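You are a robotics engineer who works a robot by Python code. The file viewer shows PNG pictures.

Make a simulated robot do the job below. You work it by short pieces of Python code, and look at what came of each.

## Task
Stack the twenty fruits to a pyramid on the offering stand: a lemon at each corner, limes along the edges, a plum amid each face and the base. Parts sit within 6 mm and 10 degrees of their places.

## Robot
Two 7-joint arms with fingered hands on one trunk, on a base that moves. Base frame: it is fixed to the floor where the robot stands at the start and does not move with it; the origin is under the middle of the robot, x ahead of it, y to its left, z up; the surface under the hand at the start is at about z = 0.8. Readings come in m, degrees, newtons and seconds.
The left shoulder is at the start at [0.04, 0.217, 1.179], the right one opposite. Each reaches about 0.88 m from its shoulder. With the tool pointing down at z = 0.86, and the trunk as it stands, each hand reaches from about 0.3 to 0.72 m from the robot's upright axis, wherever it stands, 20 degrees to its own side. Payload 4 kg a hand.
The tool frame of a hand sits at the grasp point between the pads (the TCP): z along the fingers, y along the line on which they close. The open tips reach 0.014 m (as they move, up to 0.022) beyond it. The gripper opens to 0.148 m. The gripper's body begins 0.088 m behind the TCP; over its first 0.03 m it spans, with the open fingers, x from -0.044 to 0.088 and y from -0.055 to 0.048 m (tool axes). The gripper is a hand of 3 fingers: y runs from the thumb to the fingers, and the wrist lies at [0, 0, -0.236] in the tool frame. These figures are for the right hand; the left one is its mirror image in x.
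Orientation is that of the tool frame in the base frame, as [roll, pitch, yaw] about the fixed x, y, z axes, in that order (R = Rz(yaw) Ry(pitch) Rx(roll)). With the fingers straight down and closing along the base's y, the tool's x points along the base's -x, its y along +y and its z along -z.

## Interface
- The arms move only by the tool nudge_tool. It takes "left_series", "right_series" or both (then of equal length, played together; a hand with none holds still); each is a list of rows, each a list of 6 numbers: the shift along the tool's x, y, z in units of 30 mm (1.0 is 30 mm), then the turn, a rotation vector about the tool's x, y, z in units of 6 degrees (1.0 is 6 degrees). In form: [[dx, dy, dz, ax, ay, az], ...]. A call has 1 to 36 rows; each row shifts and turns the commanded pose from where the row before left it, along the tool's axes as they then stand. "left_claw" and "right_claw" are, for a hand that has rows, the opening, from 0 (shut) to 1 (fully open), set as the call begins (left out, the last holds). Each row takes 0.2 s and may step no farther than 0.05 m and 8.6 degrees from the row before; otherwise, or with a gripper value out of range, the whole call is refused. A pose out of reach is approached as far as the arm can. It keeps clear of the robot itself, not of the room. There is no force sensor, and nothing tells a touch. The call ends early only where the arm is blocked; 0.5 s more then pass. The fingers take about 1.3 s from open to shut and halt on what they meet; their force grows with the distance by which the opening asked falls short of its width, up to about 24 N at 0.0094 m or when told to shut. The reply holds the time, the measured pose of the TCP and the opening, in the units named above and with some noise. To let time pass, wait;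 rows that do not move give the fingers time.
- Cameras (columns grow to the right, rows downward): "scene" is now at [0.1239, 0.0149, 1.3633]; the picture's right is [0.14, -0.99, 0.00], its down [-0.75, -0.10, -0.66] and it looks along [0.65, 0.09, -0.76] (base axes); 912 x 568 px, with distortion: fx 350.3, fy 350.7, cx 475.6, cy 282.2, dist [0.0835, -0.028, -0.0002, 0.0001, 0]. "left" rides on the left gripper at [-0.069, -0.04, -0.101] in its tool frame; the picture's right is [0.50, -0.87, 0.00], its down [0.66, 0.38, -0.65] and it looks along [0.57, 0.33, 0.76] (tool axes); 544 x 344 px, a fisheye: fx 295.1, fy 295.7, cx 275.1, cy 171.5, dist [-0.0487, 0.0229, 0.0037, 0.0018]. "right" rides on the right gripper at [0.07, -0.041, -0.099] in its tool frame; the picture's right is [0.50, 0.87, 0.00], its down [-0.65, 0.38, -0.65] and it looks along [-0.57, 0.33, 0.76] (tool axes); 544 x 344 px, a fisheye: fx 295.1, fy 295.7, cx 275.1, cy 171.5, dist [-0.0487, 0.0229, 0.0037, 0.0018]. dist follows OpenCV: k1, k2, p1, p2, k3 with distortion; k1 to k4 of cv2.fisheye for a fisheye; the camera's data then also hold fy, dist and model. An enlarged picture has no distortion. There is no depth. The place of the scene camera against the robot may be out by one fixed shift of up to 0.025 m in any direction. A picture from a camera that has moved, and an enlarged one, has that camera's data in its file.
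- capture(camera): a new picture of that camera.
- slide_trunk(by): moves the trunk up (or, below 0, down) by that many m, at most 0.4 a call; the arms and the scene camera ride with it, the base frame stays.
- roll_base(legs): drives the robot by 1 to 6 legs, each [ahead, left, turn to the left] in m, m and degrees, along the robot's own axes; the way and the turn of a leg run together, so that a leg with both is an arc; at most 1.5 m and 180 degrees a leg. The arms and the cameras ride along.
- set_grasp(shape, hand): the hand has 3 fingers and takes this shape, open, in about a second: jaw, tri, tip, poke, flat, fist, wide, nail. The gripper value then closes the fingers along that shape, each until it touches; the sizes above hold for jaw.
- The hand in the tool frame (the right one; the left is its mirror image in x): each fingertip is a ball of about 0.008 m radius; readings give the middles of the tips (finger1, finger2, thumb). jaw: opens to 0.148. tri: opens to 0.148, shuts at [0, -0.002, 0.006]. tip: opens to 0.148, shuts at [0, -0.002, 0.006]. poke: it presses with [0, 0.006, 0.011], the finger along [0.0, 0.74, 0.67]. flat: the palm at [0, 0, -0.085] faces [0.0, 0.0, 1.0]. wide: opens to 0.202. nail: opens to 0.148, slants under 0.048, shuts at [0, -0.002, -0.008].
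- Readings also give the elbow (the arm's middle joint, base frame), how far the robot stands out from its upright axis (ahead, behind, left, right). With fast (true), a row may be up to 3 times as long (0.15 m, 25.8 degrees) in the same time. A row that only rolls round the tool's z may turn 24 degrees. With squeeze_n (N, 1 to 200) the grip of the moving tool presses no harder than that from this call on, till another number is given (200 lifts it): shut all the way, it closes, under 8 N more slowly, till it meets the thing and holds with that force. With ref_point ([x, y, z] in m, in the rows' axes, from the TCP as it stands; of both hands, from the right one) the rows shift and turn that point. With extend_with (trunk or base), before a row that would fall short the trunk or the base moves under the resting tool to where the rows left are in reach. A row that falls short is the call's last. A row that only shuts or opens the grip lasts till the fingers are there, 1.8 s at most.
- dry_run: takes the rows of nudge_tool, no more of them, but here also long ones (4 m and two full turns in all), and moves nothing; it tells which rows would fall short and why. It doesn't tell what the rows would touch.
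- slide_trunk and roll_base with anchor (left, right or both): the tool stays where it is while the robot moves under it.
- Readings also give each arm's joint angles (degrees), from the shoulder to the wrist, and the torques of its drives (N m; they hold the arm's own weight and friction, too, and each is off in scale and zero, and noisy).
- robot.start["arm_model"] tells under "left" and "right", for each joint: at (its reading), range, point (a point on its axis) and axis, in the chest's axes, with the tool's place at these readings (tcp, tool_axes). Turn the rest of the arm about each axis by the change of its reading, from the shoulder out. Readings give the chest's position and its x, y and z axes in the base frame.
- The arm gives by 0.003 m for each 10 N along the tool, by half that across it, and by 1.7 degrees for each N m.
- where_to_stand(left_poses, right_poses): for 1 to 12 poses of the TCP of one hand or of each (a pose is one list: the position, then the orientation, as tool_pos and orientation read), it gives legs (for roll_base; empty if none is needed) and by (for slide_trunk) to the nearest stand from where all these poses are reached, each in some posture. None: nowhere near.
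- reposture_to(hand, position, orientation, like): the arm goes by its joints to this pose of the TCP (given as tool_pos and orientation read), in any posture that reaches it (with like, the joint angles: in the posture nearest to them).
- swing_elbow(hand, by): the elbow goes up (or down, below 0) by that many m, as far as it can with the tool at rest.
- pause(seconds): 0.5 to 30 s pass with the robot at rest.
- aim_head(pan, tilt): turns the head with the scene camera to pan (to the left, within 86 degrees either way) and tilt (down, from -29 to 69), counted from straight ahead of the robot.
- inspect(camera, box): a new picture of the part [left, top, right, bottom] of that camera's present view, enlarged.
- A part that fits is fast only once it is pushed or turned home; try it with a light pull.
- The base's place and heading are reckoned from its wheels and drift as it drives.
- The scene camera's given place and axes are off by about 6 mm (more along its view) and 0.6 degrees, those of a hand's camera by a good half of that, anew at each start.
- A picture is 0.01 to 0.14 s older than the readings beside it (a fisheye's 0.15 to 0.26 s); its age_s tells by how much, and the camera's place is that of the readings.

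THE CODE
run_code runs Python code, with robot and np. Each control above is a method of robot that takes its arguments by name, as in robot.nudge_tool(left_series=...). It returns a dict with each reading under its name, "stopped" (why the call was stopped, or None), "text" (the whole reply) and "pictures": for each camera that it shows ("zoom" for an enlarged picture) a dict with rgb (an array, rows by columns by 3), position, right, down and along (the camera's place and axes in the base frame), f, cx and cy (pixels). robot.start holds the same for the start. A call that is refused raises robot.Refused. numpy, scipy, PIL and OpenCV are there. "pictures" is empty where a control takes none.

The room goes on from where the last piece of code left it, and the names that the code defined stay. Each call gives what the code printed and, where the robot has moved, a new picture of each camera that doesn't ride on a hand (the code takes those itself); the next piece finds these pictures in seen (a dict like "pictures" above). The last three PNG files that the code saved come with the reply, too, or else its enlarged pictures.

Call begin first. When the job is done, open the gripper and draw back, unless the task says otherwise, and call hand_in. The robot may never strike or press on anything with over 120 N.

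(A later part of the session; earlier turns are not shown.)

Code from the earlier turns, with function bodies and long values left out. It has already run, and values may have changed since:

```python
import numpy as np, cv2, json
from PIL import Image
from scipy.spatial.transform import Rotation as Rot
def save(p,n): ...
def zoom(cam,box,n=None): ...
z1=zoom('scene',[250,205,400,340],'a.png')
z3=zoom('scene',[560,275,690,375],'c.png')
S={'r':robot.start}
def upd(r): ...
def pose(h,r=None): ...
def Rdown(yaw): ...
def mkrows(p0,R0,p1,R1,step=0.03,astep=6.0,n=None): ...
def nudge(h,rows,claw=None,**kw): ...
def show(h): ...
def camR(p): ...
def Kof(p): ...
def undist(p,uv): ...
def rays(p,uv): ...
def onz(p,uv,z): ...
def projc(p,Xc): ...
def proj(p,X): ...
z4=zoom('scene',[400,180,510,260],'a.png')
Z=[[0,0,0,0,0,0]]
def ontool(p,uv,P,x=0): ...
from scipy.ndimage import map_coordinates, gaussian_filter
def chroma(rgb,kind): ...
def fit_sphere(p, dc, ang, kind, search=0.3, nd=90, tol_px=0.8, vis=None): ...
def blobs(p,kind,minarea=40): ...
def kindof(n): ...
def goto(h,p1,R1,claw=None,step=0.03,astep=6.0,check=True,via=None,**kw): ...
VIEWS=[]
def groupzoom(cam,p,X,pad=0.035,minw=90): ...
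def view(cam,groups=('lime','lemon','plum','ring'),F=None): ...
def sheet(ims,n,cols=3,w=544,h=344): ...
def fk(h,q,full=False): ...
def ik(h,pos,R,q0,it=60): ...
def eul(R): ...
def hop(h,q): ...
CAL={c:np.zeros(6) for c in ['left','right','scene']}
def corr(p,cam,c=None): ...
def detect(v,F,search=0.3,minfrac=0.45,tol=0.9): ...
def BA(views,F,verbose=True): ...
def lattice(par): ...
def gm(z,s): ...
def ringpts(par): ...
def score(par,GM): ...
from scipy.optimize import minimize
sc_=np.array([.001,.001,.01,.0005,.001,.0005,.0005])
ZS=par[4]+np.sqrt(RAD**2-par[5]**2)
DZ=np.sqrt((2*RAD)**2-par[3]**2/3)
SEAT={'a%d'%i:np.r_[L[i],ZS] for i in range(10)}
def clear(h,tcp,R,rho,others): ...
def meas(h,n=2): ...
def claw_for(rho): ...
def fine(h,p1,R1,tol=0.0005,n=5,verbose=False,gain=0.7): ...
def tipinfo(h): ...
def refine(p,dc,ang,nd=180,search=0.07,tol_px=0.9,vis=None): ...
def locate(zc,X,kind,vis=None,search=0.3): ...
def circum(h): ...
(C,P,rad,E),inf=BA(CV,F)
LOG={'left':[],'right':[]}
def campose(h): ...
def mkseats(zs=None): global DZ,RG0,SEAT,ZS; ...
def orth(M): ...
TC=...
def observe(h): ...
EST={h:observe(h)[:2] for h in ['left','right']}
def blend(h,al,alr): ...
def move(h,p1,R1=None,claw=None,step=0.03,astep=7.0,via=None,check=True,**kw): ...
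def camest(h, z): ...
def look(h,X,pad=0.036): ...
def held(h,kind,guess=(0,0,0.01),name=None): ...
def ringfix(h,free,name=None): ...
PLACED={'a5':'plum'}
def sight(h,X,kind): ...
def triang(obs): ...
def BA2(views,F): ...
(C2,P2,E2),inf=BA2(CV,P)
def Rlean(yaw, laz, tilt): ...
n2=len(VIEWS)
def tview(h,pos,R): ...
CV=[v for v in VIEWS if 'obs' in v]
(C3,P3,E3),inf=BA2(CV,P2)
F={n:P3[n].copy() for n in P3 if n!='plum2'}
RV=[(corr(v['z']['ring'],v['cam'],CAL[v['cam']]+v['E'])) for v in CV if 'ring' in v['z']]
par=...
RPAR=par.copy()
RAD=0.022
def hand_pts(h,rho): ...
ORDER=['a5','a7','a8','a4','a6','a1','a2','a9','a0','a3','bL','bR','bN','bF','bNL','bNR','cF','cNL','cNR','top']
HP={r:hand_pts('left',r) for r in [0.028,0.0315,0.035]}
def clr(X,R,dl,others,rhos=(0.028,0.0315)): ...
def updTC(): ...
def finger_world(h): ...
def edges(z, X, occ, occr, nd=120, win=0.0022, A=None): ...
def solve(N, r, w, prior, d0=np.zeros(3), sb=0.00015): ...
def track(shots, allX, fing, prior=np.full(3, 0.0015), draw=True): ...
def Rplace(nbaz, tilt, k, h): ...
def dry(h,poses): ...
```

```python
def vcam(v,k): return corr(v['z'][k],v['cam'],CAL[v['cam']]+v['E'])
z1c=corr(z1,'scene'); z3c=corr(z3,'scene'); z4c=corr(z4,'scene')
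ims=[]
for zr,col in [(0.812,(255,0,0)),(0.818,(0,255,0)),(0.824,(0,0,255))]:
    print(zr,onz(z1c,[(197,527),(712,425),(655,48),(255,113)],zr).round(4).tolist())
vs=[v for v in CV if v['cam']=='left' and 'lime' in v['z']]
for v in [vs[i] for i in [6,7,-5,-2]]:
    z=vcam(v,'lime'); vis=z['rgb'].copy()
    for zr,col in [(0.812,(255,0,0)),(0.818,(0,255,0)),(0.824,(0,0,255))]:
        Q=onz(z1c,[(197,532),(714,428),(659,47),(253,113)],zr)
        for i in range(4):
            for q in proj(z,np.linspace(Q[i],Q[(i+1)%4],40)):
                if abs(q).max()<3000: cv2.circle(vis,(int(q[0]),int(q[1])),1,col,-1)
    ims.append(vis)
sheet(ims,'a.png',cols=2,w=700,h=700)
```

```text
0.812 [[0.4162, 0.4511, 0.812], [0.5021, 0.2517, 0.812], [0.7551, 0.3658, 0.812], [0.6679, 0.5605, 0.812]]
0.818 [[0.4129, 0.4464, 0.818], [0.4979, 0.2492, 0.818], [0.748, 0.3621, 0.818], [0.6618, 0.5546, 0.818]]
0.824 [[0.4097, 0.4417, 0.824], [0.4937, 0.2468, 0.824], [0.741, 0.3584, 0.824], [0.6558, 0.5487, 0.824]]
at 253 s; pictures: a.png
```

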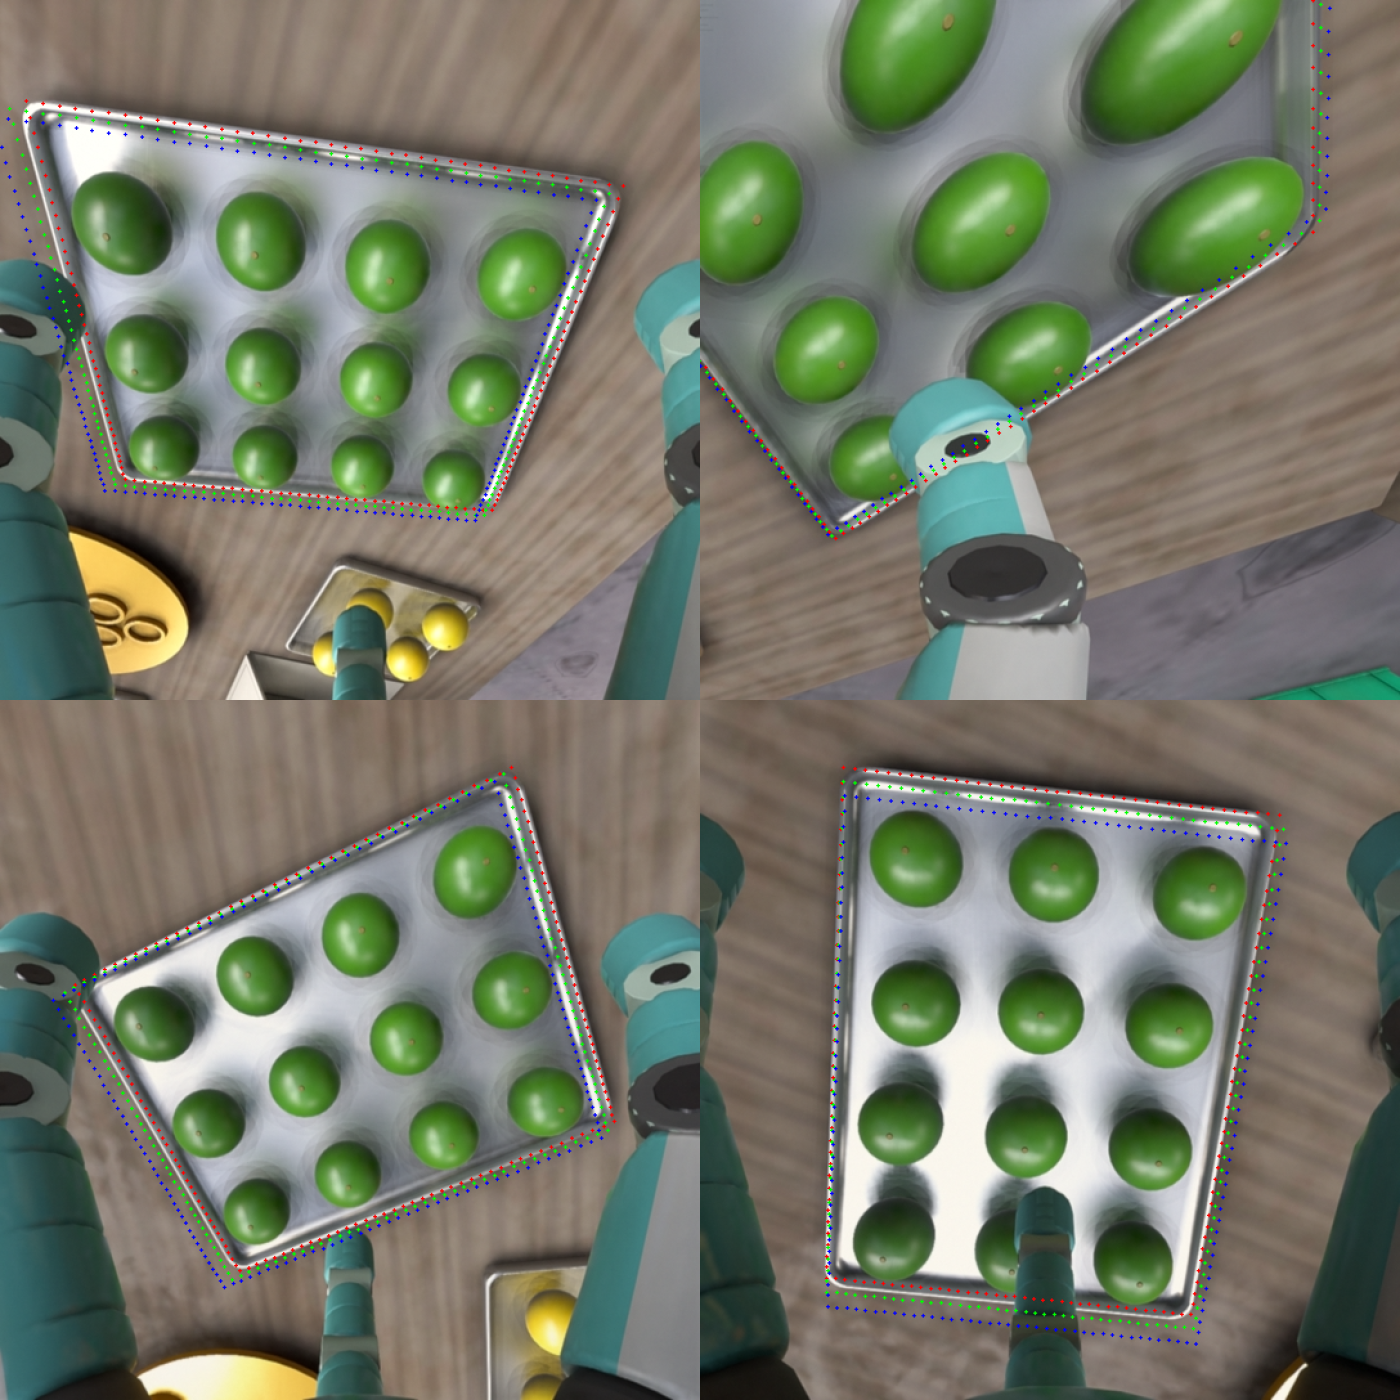

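```python
def rimpts(z,px):
    Q=onz(z,px,0.813); c=Q.mean(0); Q=Q+(c-Q)/np.linalg.norm(c-Q,axis=1,keepdims=True)*0.003; Q[:,2]=0.812
    return np.vstack([np.linspace(Q[i],Q[(i+1)%4],70) for i in range(4)])
RIM=np.vstack([rimpts(z1c,[(197,532),(714,428),(659,47),(253,113)]),rimpts(z3c,[(178,66),(630,120),(712,512),(186,445)]),rimpts(z4c,[(222,152),(654,166),(640,462),(157,450)])])
DL=0.006
def pickclr(n,R,dl=DL,rho=0.035):
    O=np.array([F[m] for m in F if m!=n]+[SEAT[k] for k in PLACED]); pts,rs=HP[rho]; m=1
    for back in [0,0.008,0.016,0.03]:
        Y=F[n]-R.apply([0,0,0.006+dl+back])+R.apply(pts)
        m=min(m,(np.linalg.norm(Y[:,None]-O[None],axis=2)-rs[:,None]-RAD).min())
        if back==0: m=min(m,(np.linalg.norm(Y[:,None]-RIM[None],axis=2)-rs[:,None]).min()-0.002+0.002)
    return m
def Rz(a): return Rot.from_euler('z',a,degrees=True)
def yawof(R):
    zt=R.apply([0,0,1]); ax=np.cross(zt,[0,0,-1]); s=np.linalg.norm(ax)
    R0=R if s<1e-9 else Rot.from_rotvec(ax/s*np.arcsin(min(1,s)))*R
    y=R0.apply([0,1,0]); return np.degrees(np.arctan2(-y[0],y[1]))
def wrapyaw(h,y): return (y+105)%360-105 if h=='left' else (y+70)%360-70
def turnpath(h,p0,R0,p1,R1):
    # waypoints from pose 0 to pose 1, turning the way the last joint allows
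    y0,y1=wrapyaw(h,yawof(R0)),wrapyaw(h,yawof(R1)); dy=y1-y0; n=int(max(1,np.ceil(abs(dy)/60)))
    T0=R0*Rdown(y0).inv(); T1=R1*Rdown(y1).inv(); out=[]
    b0=Rz(-y0).apply(T0.as_rotvec()); b1=Rz(-y1).apply(T1.as_rotvec())
    same=np.linalg.norm(b0-b1)<0.05
    for i in range(1,n+1):
        t=i/n; y=y0+dy*t
        T=Rot.from_rotvec(Rz(y).apply(b0+(b1-b0)*t)) if same else Rot.from_rotvec(T0.as_rotvec()*(1-t)+T1.as_rotvec()*t)
        out.append((np.array(p0)*(1-t)+np.array(p1)*t,T*Rdown(y)))
    return out
def ztop(): return max(SEAT[k][2] for k in PLACED)+RAD
def safez(): return max(0.92,ztop()+0.055)
def above(X,R,back=0.045):
    p=X-R.apply([0,0,0.006+DL+back]); q=p.copy(); q[2]=max(p[2],safez()); return p,q
def route(h,n,Rk,s,Rp):
    p,R=EST[h]; p1,q1=above(F[n],Rk); p2,q2=above(SEAT[s],Rp); p0=p.copy(); p0[2]=max(p0[2],safez())
    g=np.array([0,0,0.006+DL])
    return [(p0,R)]+turnpath(h,p0,R,q1,Rk)+[(p1,Rk),(F[n]-Rk.apply(g),Rk),(p1,Rk),(q1,Rk)]+turnpath(h,q1,Rk,q2,Rp)+[(p2,Rp),(SEAT[s]-Rp.apply(g),Rp),(p2,Rp),(q2,Rp)]
def plan(h,s,names,Rps,minclr=0.004,maxtry=25):
    c=[]; sh=np.array([0.09,0.217 if h=='left' else -0.217,S['r']['chest position'][2]])
    for n in names:
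        for Rp in Rps:
            for ph in range(-180,180,5):
                Rk=Rz(ph)*Rp; yk=wrapyaw(h,yawof(Rk)); yp=wrapyaw(h,yawof(Rp))
                if abs(yk-yp-ph)>1: continue
                wr=F[n]-Rk.apply([0,0,0.248]); dist=np.linalg.norm(wr-sh)
                if dist>0.625 or dist<0.34: continue
                cl=pickclr(n,Rk)
                if cl<minclr: continue
                c.append((abs(ph)/100-min(cl,0.010)*150+max(0,dist-0.56)*15+names.index(n)*0.3,n,ph,Rk,Rp,cl,dist))
    c.sort(key=lambda t:t[0]); tried=[]
    for sc,n,ph,Rk,Rp,cl,dist in c:
        if any(n==a and Rp is b and abs(ph-d)<16 for a,b,d in tried): continue
        tried.append((n,Rp,ph))
        t=dry(h,route(h,n,Rk,s,Rp))
        if t.startswith('every'):
            print('plan',s,n,'turn',ph,'yaw',round(wrapyaw(h,yawof(Rk))),'->',round(wrapyaw(h,yawof(Rp))),'pick clr %.1f'%(cl*1000),'seat clr %.1f'%(1000*clr(SEAT[s]+[0,0,0.001],Rp,DL,[SEAT[k] for k in PLACED])),'reach %.3f'%dist); return dict(h=h,s=s,n=n,Rk=Rk,Rp=Rp)
        print('  no',n,ph,t[:130])
        if len(tried)>=maxtry: break
    raise RuntimeError('no plan')
def seefruit(h,X,allX,prior=np.full(3,0.0015)):
    z=look(h,[X],pad=0.034); return track([(z,[X])],allX,finger_world(h),prior)
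def approach(J):
    h,n,Rk=J['h'],J['n'],J['Rk']; p,R=EST[h]; p0=p.copy(); p0[2]=max(p0[2],safez()); p1,q1=above(F[n],Rk); g=np.array([0,0,0.006+DL])
    w=([(p0,R)] if p0[2]>p[2]+1e-4 else [])+turnpath(h,p0,R,q1,Rk)
    move(h,p1,Rk,via=w,claw=claw_for(0.035),step=0.03)
    move(h,F[n]-Rk.apply(g+[0,0,0.02]),Rk,step=0.012)
    allX=list(F.values())
    d,ni,b,sd,ims=seefruit(h,F[n],allX,np.array([0.002,0.002,0.0007])); print(' pre',(d*1000).round(1),ni,round(b*1000,2),(sd*1000).round(2))
    if ni<25 or np.linalg.norm(d)>0.004: Image.fromarray(ims[0]).save('a.png'); raise RuntimeError('fruit not where expected')
    move(h,F[n]+d-Rk.apply(g),Rk,step=0.006)
    for it in range(3):
        d,ni,b,sd,ims=seefruit(h,F[n],allX,np.array([0.002,0.002,0.0007])); a,Rr=EST[h]; gt=Rr.inv().apply(F[n]+d-a)
        print(' at',(gt*1000).round(1),ni,round(b*1000,2))
        if np.linalg.norm((gt-g)[:2])<0.0007 and abs(gt[2]-g[2])<0.0012 or it==2: break
        move(h,F[n]+d-Rr.apply(g),Rr,step=0.004)
    J['g']=gt; J['ims']=[ims[0]]
J=plan('left','a1',['lime2','lime1','lime0'],[Rdown(y) for y in [10,130]])
approach(J); Image.fromarray(J['ims'][0]).save('a.png'); print(tipinfo('left'))
```

```text
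plan a1 lime2 turn 15 yaw 25 -> 10 pick clr 9.8 seat clr 8.3 reach 0.449
 pre [ 0.3 -0.2 -0.2] 102 -0.21 [0.36 0.14 0.58]
 at [ 1.3  0.7 11.6] 95 -0.15
 at [-0.1 -0.1 12.1] 92 -0.14
('rho', array([34.5, 34.3, 34.7]), 'z', array([6. , 6.3, 6. ]), 'w', 0.0549)
at 262 s; pictures: scene, a.png
```

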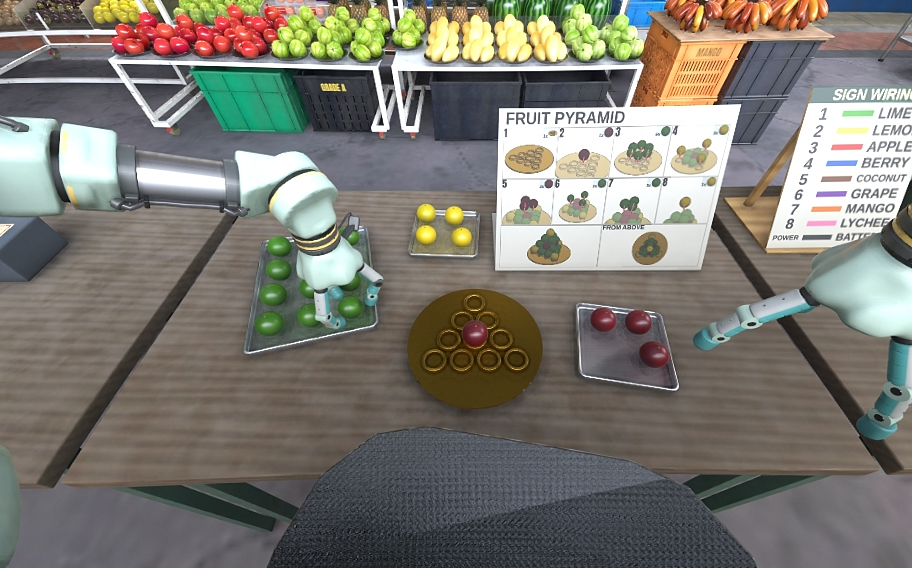

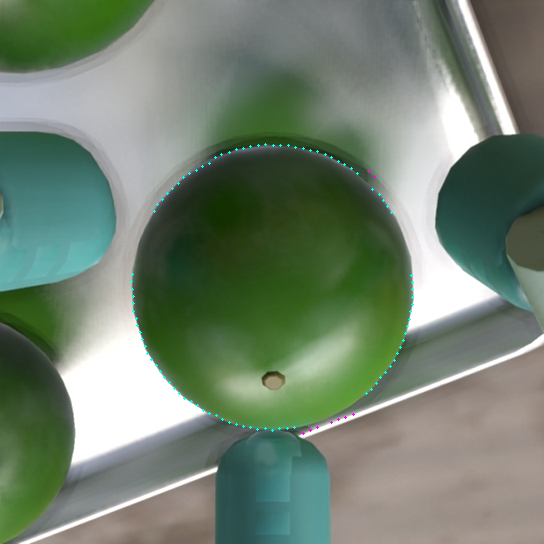

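```python
def stem(z,X,kind,maxang=40):
    a=z['rgb'].astype(float); r,g,b=a[...,0],a[...,1],a[...,2]; s=r+g+b+20
    M={'lime':(r-g)/s,'plum':(g-b)/s,'lemon':-np.log(r+10)/4}[kind]
    D=np.linalg.norm(X-z['position']); sg=max(0.8,0.0009/D*z['f']); M=gaussian_filter(M,sg*0.7)-gaussian_filter(M,sg*2.2)
    t=np.linspace(-np.sin(np.radians(maxang)),np.sin(np.radians(maxang)),121); gx,gy=np.meshgrid(t,t); ok=gx**2+gy**2<t[-1]**2
    Nn=np.c_[gx[ok],gy[ok],np.sqrt(1-gx[ok]**2-gy[ok]**2)]; Pp=X+RAD*Nn; vv=z['position']-Pp; vv/=np.linalg.norm(vv,axis=1,keepdims=True)
    k=(vv*Nn).sum(1)>0.25; Nn=Nn[k]; uv=proj(z,Pp[k]); val=map_coordinates(M,[uv[:,1],uv[:,0]],order=1,mode='constant',cval=-1); i=val.argmax()
    return np.degrees(np.arccos(Nn[i,2])),np.degrees(np.arctan2(Nn[i,1],Nn[i,0])),val[i],uv[i],Nn[i]
def inhand(J,sig=(0.0008,0.0008,0.0012)):
    h=J['h']; a,R=EST[h]; X=a+R.apply(J['g']); M=R.as_matrix(); pr=M@np.diag(1/np.array(sig)**2)@M.T
    z=look(h,[X],pad=0.034); d,ni,b,sd,ims=track([(z,[X])],[X],finger_world(h),pr)
    g=R.inv().apply(X+d-a); st=stem(z,X+d,kindof(J['n'])); cv2.circle(ims[0],tuple(int(x) for x in st[3]),14,(255,0,0),1)
    print(' in hand',(g*1000).round(1),ni,round(b*1000,2),'stem %.1f deg az %.0f (%.2f)'%st[:3],tipinfo(h)[1]); J['stem']=R.inv().apply(st[4])
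    return g,ni,ims[0]
def grasp(J,sq=5):
    h,n,Rk=J['h'],J['n'],J['Rk']
    nudge(h,Z,claw=0.0,squeeze_n=sq); upd(robot.pause(seconds=0.7))
    w=S['r'][h+'_gripper_width']
    if not 0.034<w<0.046: raise RuntimeError('odd width %s'%w)
    a,R=EST[h]; up=-R.apply([0,0,1])
    move(h,a+[0,0,0.006]+up*0.036,R,via=[(a+[0,0,0.006],R)],step=0.007)
    g,ni,im=inhand(J); J['ims'].append(im)
    if ni<25 or np.linalg.norm(g-J['g'])>0.003 or not 0.034<S['r'][h+'_gripper_width']<0.046: Image.fromarray(im).save('a.png'); raise RuntimeError('grasp odd')
    J['g']=g; J['from']=F.pop(n)
grasp(J); Image.fromarray(J['ims'][-1]).save('a.png')
```

```text
in hand [ 0.5 -0.9 11.9] 77 -0.15 stem 2.2 deg az -124 (0.07) [27.6 25.7 29.1]
at 266 s; pictures: scene, a.png
```

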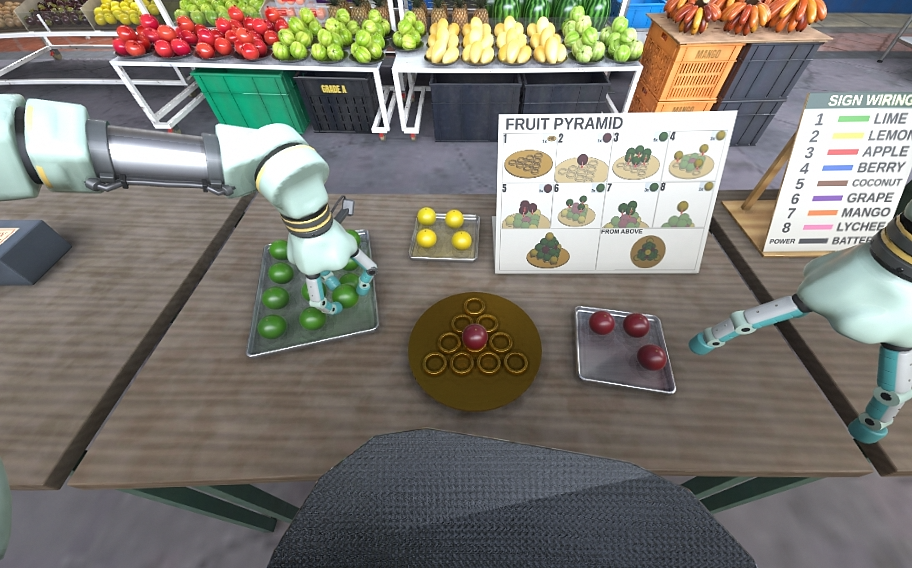

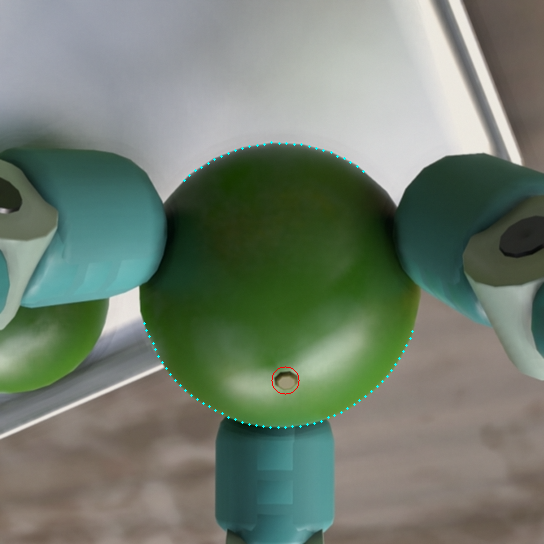

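```python
def locpyr(J,withheld=True,rings=False):
    h=J['h']; a,R=EST[h]; Xh=a+R.apply(J['g']); keys=sorted(PLACED,key=lambda k:np.linalg.norm(SEAT[k]-SEAT[J['s']]))
    keys=[k for k in keys if np.linalg.norm(SEAT[k]-SEAT[J['s']])<0.08][:9]
    Xs=[SEAT[k] for k in keys]; allX=[SEAT[k] for k in PLACED]+([Xh] if withheld else [])
    z=look(h,Xs+[SEAT[J['s']]],pad=0.028)
    d,ni,b,sd,ims=track([(z,Xs)],allX,finger_world(h),np.full(3,0.001))
    msg=' pyr %s n%d b%.2f sd%s'%((d*1000).round(1),ni,b*1000,(sd*1000).round(2))
    if rings:
        free=[i for i in range(10) if 'a%d'%i not in PLACED and 'a%d'%i!=J['s']]
        dr,s,vis=ringfix(h,free); msg+=' rings %s %.2f'%((dr*1000).round(1),s)
        w=np.clip(1/(1+(sd/0.0005)**2),0,1)
        if s>0.5 and np.linalg.norm(dr)<0.003: d=w*d+(1-w)*dr
    print(msg); return d,ni,ims[0]
def outward(s):
    nb=[SEAT[k]-SEAT[s] for k in PLACED if np.linalg.norm(SEAT[k]-SEAT[s])<0.05 and abs(SEAT[k][2]-SEAT[s][2])<0.005]
    if not nb: return np.zeros(3)
    v=-np.sum(nb,0); v[2]=0; return v/np.linalg.norm(v)
def carry(J,hgt=0.001,out=0.0004):
    h,s,Rp=J['h'],J['s'],J['Rp']; a,R=EST[h]; q1=a.copy(); q1[2]=max(a[2],safez()); p2,q2=above(SEAT[s],Rp)
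    o=outward(s); up=-Rp.apply([0,0,1]); 
    if up[2]>0.97: up=up+0.3*o; up/=np.linalg.norm(up)
    J['up']=up; tgt=SEAT[s]+[0,0,hgt]+out*o; J['tgt']=tgt
    move(h,p2,Rp,via=[(q1,R)]+turnpath(h,q1,R,q2,Rp),step=0.02,astep=6)
    g,ni,im=inhand(J)
    if ni<25 or np.linalg.norm(g-J['g'])>0.003: Image.fromarray(im).save('a.png'); raise RuntimeError('moved in hand')
    J['g']=g; rings=s[0]=='a' and len(PLACED)<5
    move(h,tgt+up*0.016-Rp.apply(g),Rp,step=0.008)
    d,ni,im=locpyr(J,rings=rings)
    if np.linalg.norm(d)>0.004: Image.fromarray(im).save('a.png'); raise RuntimeError('pyramid off')
    move(h,tgt+d+up*0.005-Rp.apply(g),Rp,step=0.004)
    d,ni,im=locpyr(J,rings=rings); J['d']=d; J['ims'].append(im); J['rings']=rings
def lower(J):
    h,tgt=J['h'],J['tgt']; a,R=EST[h]
    move(h,tgt+J['d']-R.apply(J['g']),R,step=0.002)
    for it in range(3):
        d,ni,im=locpyr(J,rings=J['rings']); a,R=EST[h]; e=a+R.apply(J['g'])-(tgt+d); print(' err',(e*1000).round(1))
        if (np.linalg.norm(e[:2])<0.0007 and abs(e[2])<0.0008) or it==2: break
        move(h,a-e*0.9,R,step=0.002)
    J['d']=d; J['ims'].append(im)
def release(J,rho=0.0325):
    h,s=J['h'],J['s']; nudge(h,Z,claw=claw_for(rho)); upd(robot.pause(seconds=0.8))
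    a,R=EST[h]; X=SEAT[s]+J['d']; allX=[SEAT[k]+J['d'] for k in PLACED]+[X]
    z=look(h,[X],pad=0.034); d,ni,b,sd,ims=track([(z,[X])],allX,finger_world(h),np.full(3,0.002)); st=stem(z,X+d,kindof(J['n']))
    cv2.circle(ims[0],tuple(int(x) for x in st[3]),14,(255,0,0),1); J['ims'].append(ims[0])
    print(' let go: off seat',(d*1000).round(1),ni,'stem %.1f az %.0f (%.2f)'%st[:3],tipinfo(h)[1]); PLACED[s]=kindof(J['n'])
    return d,ni
def retreat(J):
    h=J['h']; a,R=EST[h]; up=-R.apply([0,0,1])
    move(h,a+up*0.016,R,step=0.004); a,R=EST[h]; p=a+up*0.03; q=p.copy(); q[2]=max(q[2],safez())
    move(h,q,R,via=[(p,R)],step=0.015)
def pics(J): sheet(J['ims'],'a.png',cols=3,w=480,h=480)
carry(J); pics(J)
```

```text
in hand [ 0.5 -1.1 12. ] 75 -0.15 stem 2.2 deg az -124 (0.08) [27.6 25.7 29.1]
 pyr [-0.6 -0.4  0.2] n66 b-0.14 sd[0.29 0.18 0.75] rings [-0.3 -0.7  0.5] 0.66
 pyr [-1.5 -0.5  0.4] n76 b-0.14 sd[0.27 0.16 0.7 ] rings [ 2.3  1.1 -0.1] 0.39
at 273 s; pictures: scene, a.png
```

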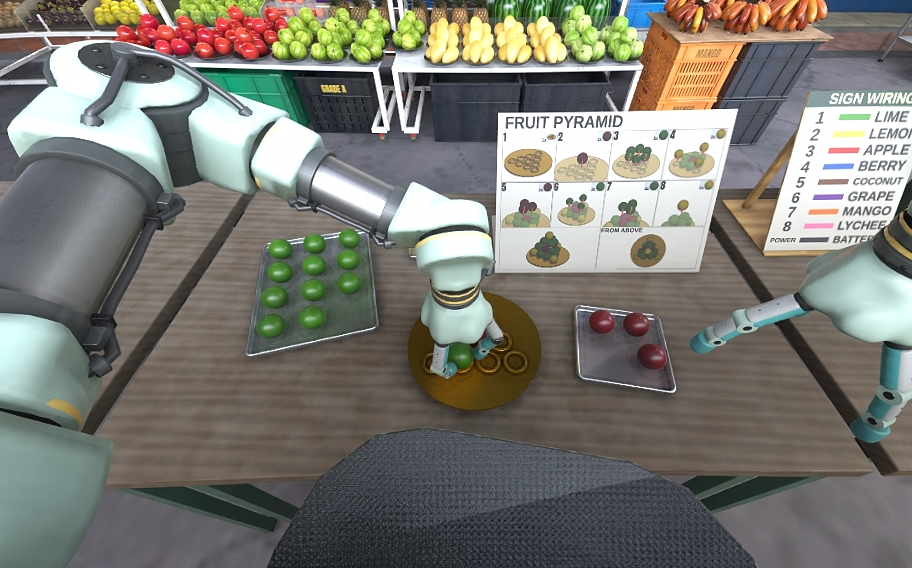

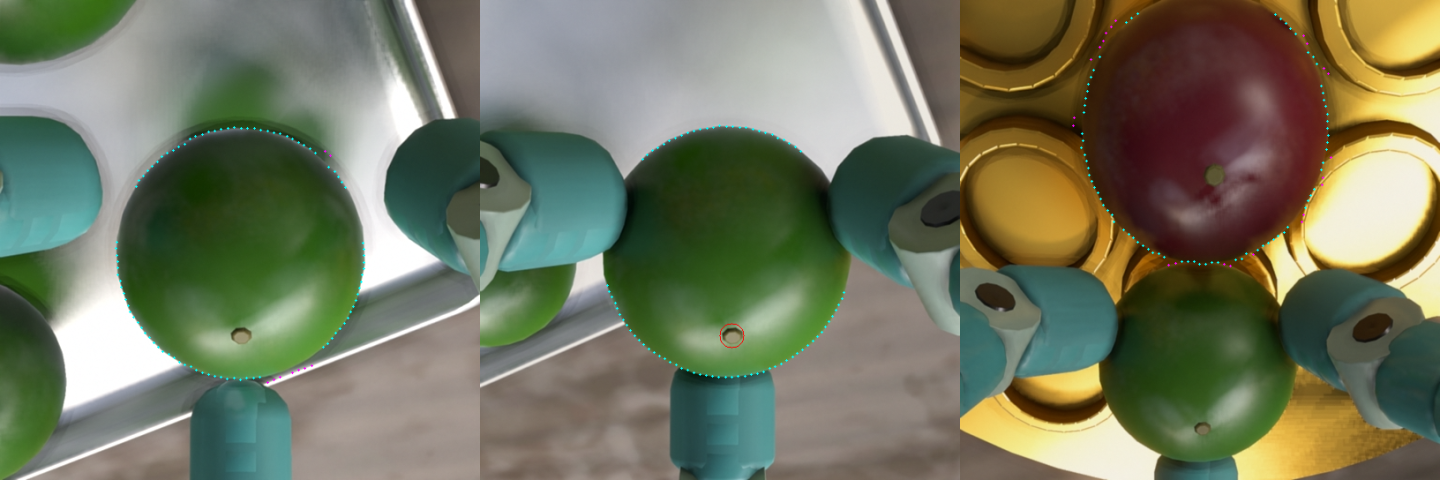

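```python
J['rings']=False
lower(J); release(J); retreat(J); pics(J)
```

```text
pyr [-0.5  0.1  0.2] n75 b-0.15 sd[0.28 0.17 0.69]
 err [-1.3 -0.3  0.2]
 pyr [-1.2  0.2  0.3] n79 b-0.16 sd[0.27 0.16 0.68]
 err [ 0.3 -0.1 -0.1]
 let go: off seat [ 0.1  0.2 -0.3] 61 stem 2.2 az -124 (0.07) [31.1 31.7 32.4]
at 282 s; pictures: scene, a.png
```

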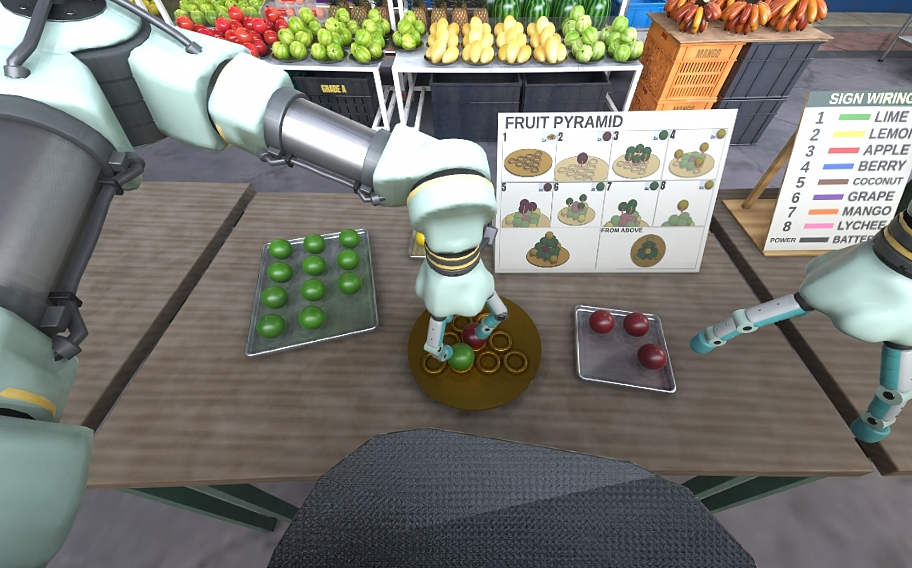

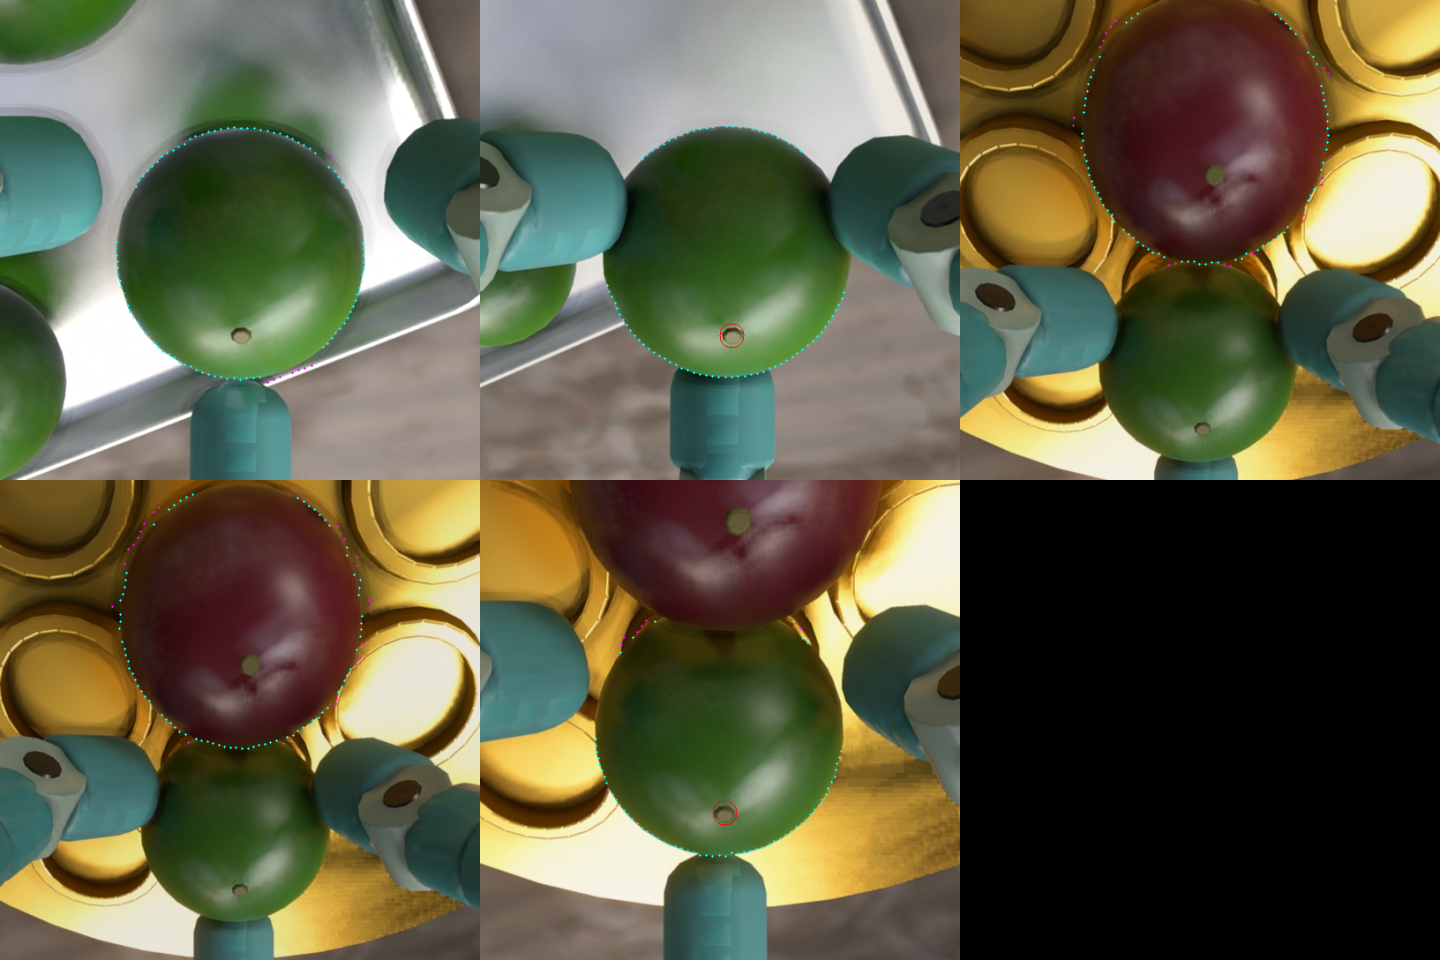

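```python
def options(h,s,tilt=28):
    o=outward(s); nbaz=np.degrees(np.arctan2(-o[1],-o[0]))
    ks=[1,2] if h=='left' else [0,2]
    return [Rplace(nbaz,tilt,k,h)[0] for k in ks]
def avail(kind): return [n for n in F if kindof(n)==kind]
LIMES=['lime5','lime1','lime0','lime4','lime3','lime8','lime7','lime6','lime11','lime10','lime9']
J=plan('left','a4',[n for n in LIMES if n in F],options('left','a4'))
approach(J); grasp(J); pics(J)
```

```text
plan a4 lime5 turn 55 yaw 34 -> -21 pick clr 9.3 seat clr 2.5 reach 0.492
 pre [-0.7  0.2 -0.1] 109 -0.19 [0.21 0.29 0.58]
 at [ 0.3 -0.3 12.2] 102 -0.19
 in hand [ 0.7 -0.6 12.7] 76 -0.21 stem 1.4 deg az -63 (0.05) [26.5 27.7 27.6]
at 294 s; pictures: scene, a.png
```

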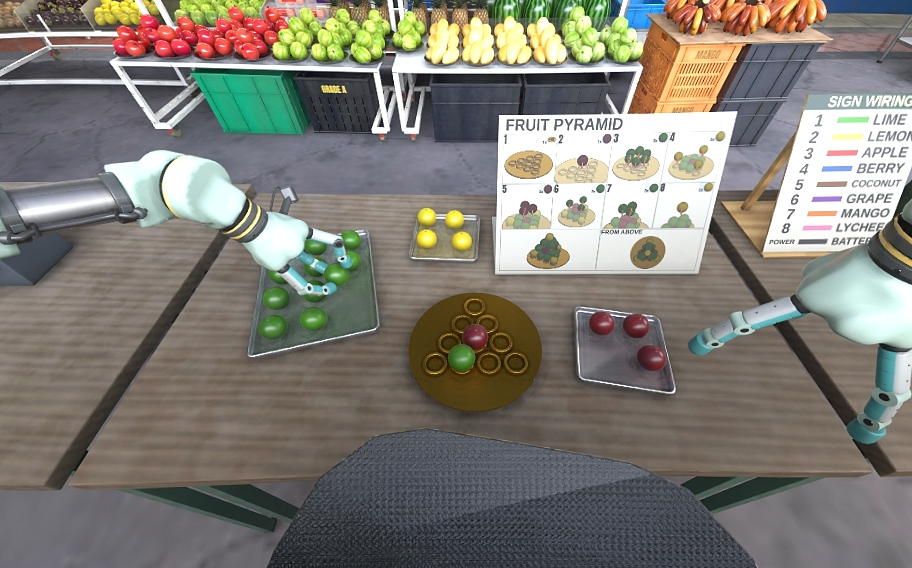

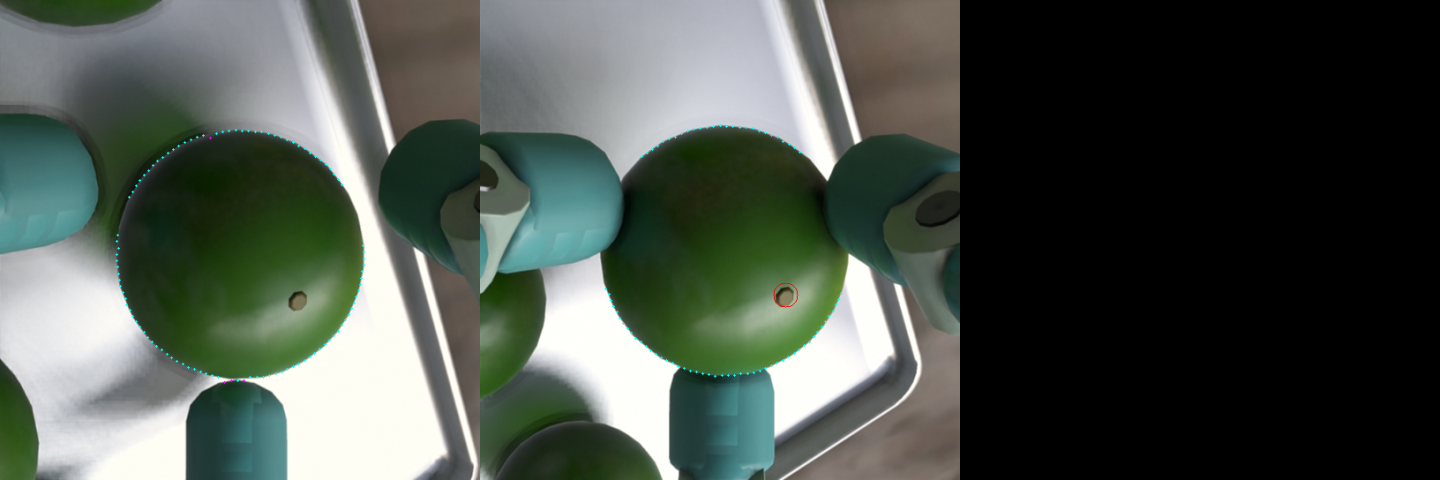

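```python
J['ims']=[]; carry(J); J['rings']=False; lower(J); pics(J)
zoom('scene',[405,280,545,390],'b.png');
```

```text
in hand [ 0.5 -0.7 13. ] 67 -0.16 stem 1.4 deg az -117 (0.05) [26.7 26.6 27.6]
 pyr [-0.3  1.3 -0.5] n132 b-0.17 sd[0.36 0.22 0.6 ] rings [-0.2  1.  -0.5] 0.51
 pyr [-0.5  1.4 -0.4] n123 b-0.17 sd[0.35 0.21 0.59] rings [-0.3  1.2 -0.2] 0.53
 pyr [-0.9  0.8  0.2] n109 b-0.15 sd[0.36 0.22 0.59]
 err [ 0.4  0.4 -0.7]
at 304 s; pictures: scene, a.png, b.png
```

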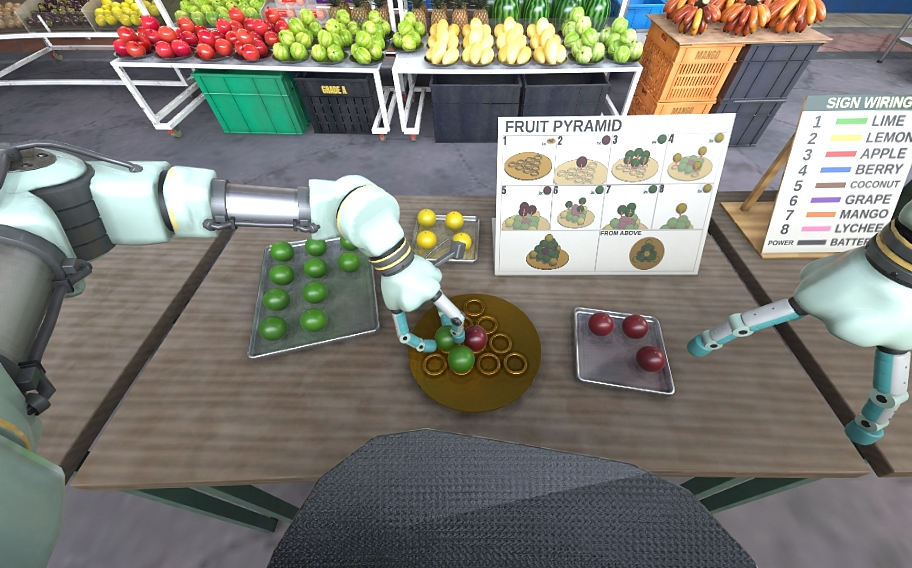

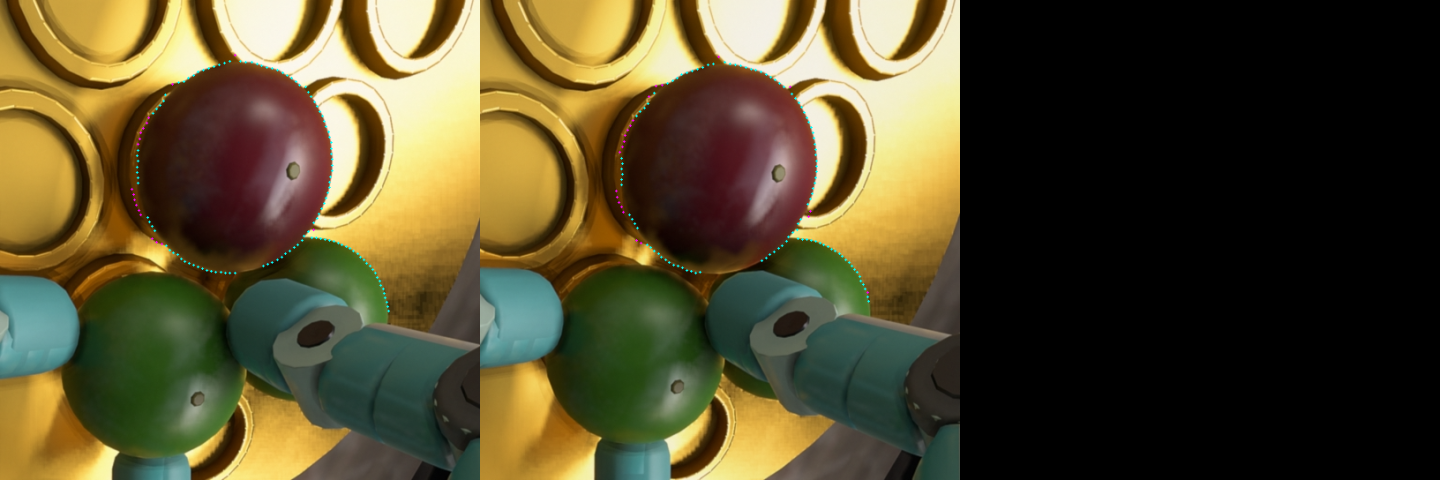

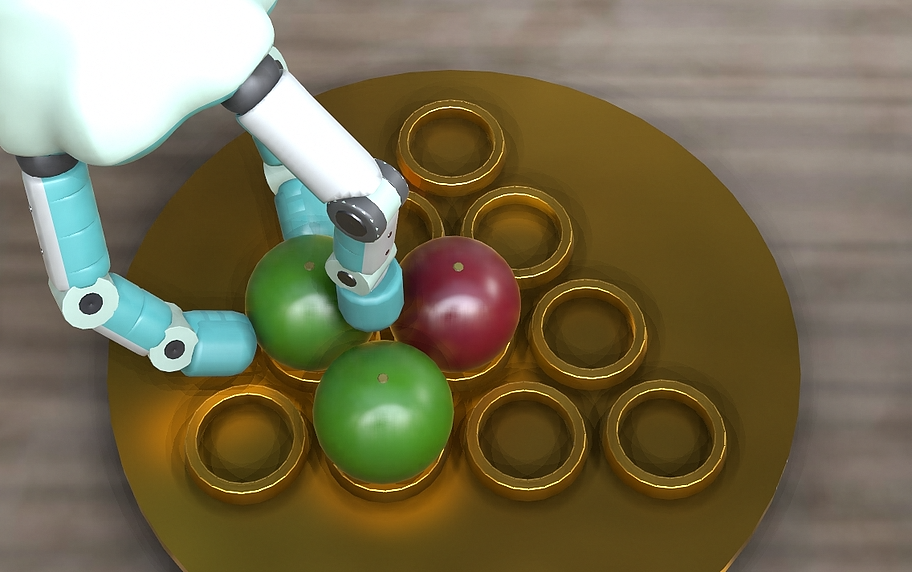

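```python
release(J); retreat(J); keep=[J['ims'][-1]]
def do(h,s,names,Rps=None,tilt=28,**kw):
    global J
    J=plan(h,s,[n for n in names if n in F],Rps or options(h,s,tilt),**kw)
    approach(J); grasp(J); carry(J); J['rings']=False; lower(J); d,ni=release(J); retreat(J)
    if np.linalg.norm(d)>0.002 or ni<20: pics(J); raise RuntimeError('check the placement')
do('left','a7',LIMES); J['ims']=keep+J['ims']; pics(J)
```

```text
let go: off seat [-0.1 -0.4 -0.1] 63 stem 40.0 az -118 (0.07) [33.2 32.2 31.9]
plan a7 lime1 turn 0 yaw 159 -> 159 pick clr 9.8 seat clr 2.5 reach 0.562
 pre [ 1.3  0.2 -0.3] 109 -0.24 [0.14 0.35 0.58]
 at [ 0.2  0.  12. ] 98 -0.24
 in hand [ 0.6  0.9 12.1] 72 -0.26 stem 1.2 deg az 0 (0.09) [27.  27.4 25.9]
 in hand [ 0.9  1.2 12.4] 70 -0.22 stem 1.2 deg az 0 (0.09) [27.3 27.4 25.9]
 pyr [ 0.7 -0.1 -0.3] n189 b-0.12 sd[0.25 0.26 0.47] rings [ 0.8 -0.   0.3] 0.39
 pyr [ 0.3 -0.5 -0.5] n179 b-0.17 sd[0.25 0.27 0.45] rings [ 0.2 -0.7 -0.3] 0.42
 pyr [-0.4 -0.5 -0.3] n178 b-0.19 sd[0.24 0.28 0.44]
 err [ 1.   0.2 -0.1]
 pyr [ 0.4 -0.9 -0.3] n164 b-0.19 sd[0.25 0.28 0.44]
 err [-0.6  0.8  0.3]
 pyr [ 0.5 -1.  -0.3] n169 b-0.19 sd[0.24 0.28 0.44]
 err [-0.2  0.6  0.1]
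 let go: off seat [-0.1  0.2  0.3] 64 stem 1.4 az -63 (0.08) [32.1 33.  33. ]
at 341 s; pictures: scene, a.png
```

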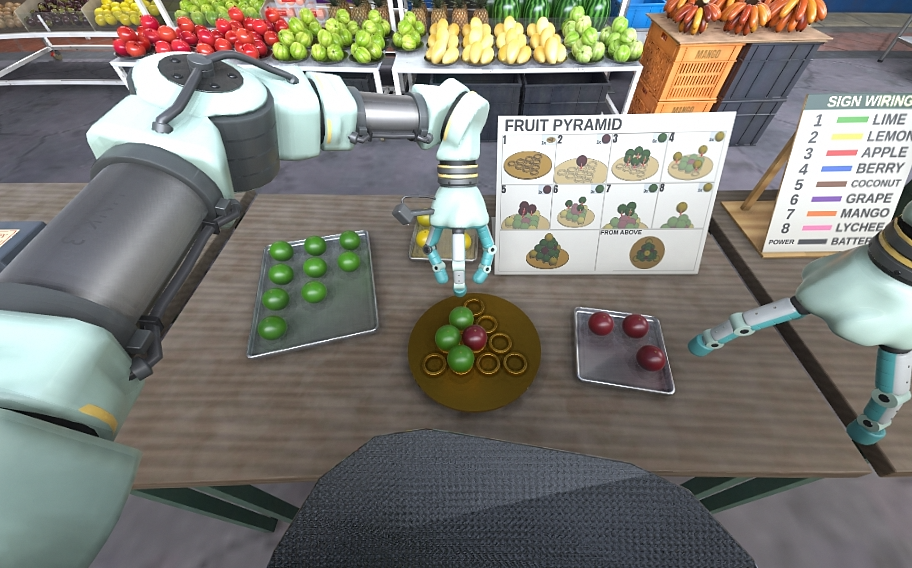

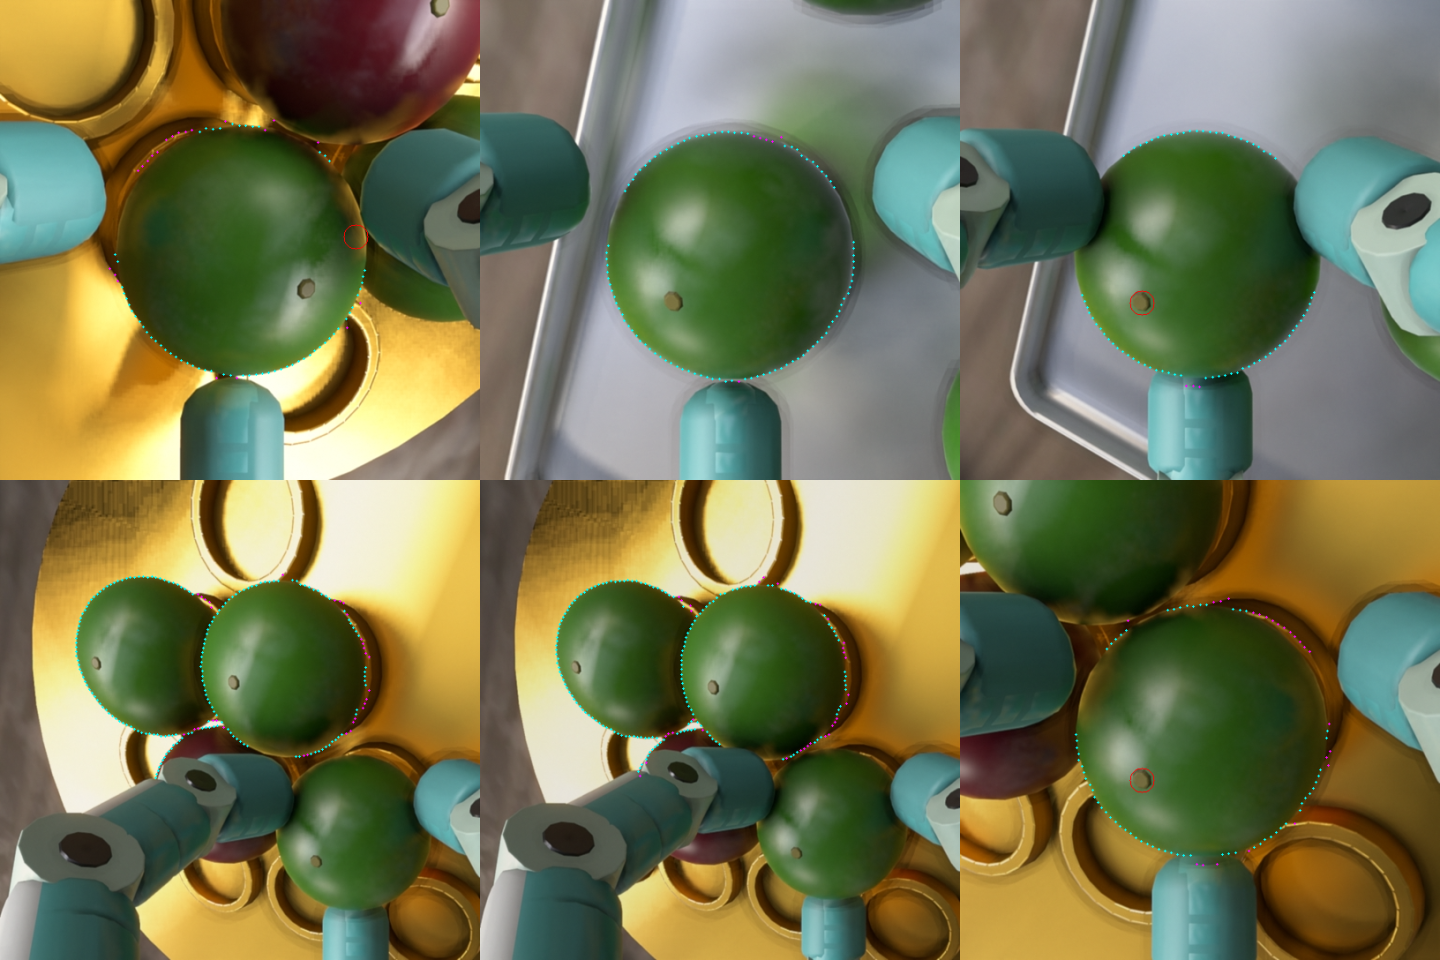

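```python
stem.__defaults__=(25,)
LIMES=['lime11','lime10','lime9','lime8','lime7','lime6','lime4','lime3','lime0']
do('left','a2',LIMES); keep=J['ims'][-2:]
do('left','a8',LIMES[::-1]); J['ims']=keep+J['ims'][-2:]; pics(J)
```

```text
plan a2 lime11 turn -55 yaw -16 -> 39 pick clr 5.8 seat clr 2.5 reach 0.535
 pre [-1.2  1.9  0. ] 105 -0.17 [0.13 0.35 0.58]
 at [-0.9 -0.7 11.5] 91 -0.15
 at [ 0.1  0.  12. ] 95 -0.16
 in hand [ 0.2  0.9 11.8] 76 -0.21 stem 0.8 deg az 0 (0.14) [28.2 27.6 27.4]
 in hand [ 0.3  0.7 12.2] 73 -0.18 stem 0.9 deg az 27 (0.06) [28.2 26.2 27.4]
 pyr [-0.4  0.6 -0.1] n173 b-0.12 sd[0.15 0.38 0.5 ] rings [-0.4  0.1 -0. ] 0.68
 pyr [-0.   0.5 -0.2] n172 b-0.10 sd[0.15 0.36 0.5 ] rings [ 0.1  0.2 -0.2] 0.67
 pyr [-1.1  0.1 -0.4] n148 b-0.16 sd[0.17 0.38 0.47]
 err [0.8 0.1 0.2]
 pyr [-0.9 -0.  -0.5] n162 b-0.14 sd[0.17 0.36 0.48]
 err [-0.1  0.1  0.2]
 let go: off seat [0.1 0.1 0.1] 64 stem 2.8 az 90 (0.06) [32.8 31.9 32.6]
plan a8 lime0 turn 60 yaw 159 -> 99 pick clr 9.3 seat clr 2.5 reach 0.558
 pre [ 0.3 -0.9 -0. ] 108 -0.18 [0.14 0.34 0.58]
 at [-0.7 -0.4 12.4] 101 -0.18
 at [-0.7 -0.3 12.4] 99 -0.18
 at [ 0.  -0.9 12. ] 100 -0.23
 in hand [ 0.1  0.8 11.9] 73 -0.26 stem 3.3 deg az -97 (0.07) [27.4 27.5 25.4]
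 in hand [ 0.5  1.1 12.1] 71 -0.23 stem 3.8 deg az -162 (0.04) [27.6 27.5 25.4]
 pyr [-0.9 -1.6 -0. ] n216 b-0.11 sd[0.28 0.09 0.39]
 pyr [ 0.2 -0.8 -1.3] n221 b-0.15 sd[0.27 0.1  0.38]
 pyr [-0.5 -0.9 -1.1] n191 b-0.20 sd[0.29 0.1  0.39]
 err [ 0.7  0.3 -0.2]
 pyr [-0.4 -0.5 -0.4] n186 b-0.17 sd[0.28 0.1  0.38]
 err [ 0.1 -0.7 -0.5]
 let go: off seat [-0.4  0.   0.4] 66 stem 4.8 az 180 (0.04) [31.5 32.2 32.4]
at 410 s; pictures: scene, a.png
```

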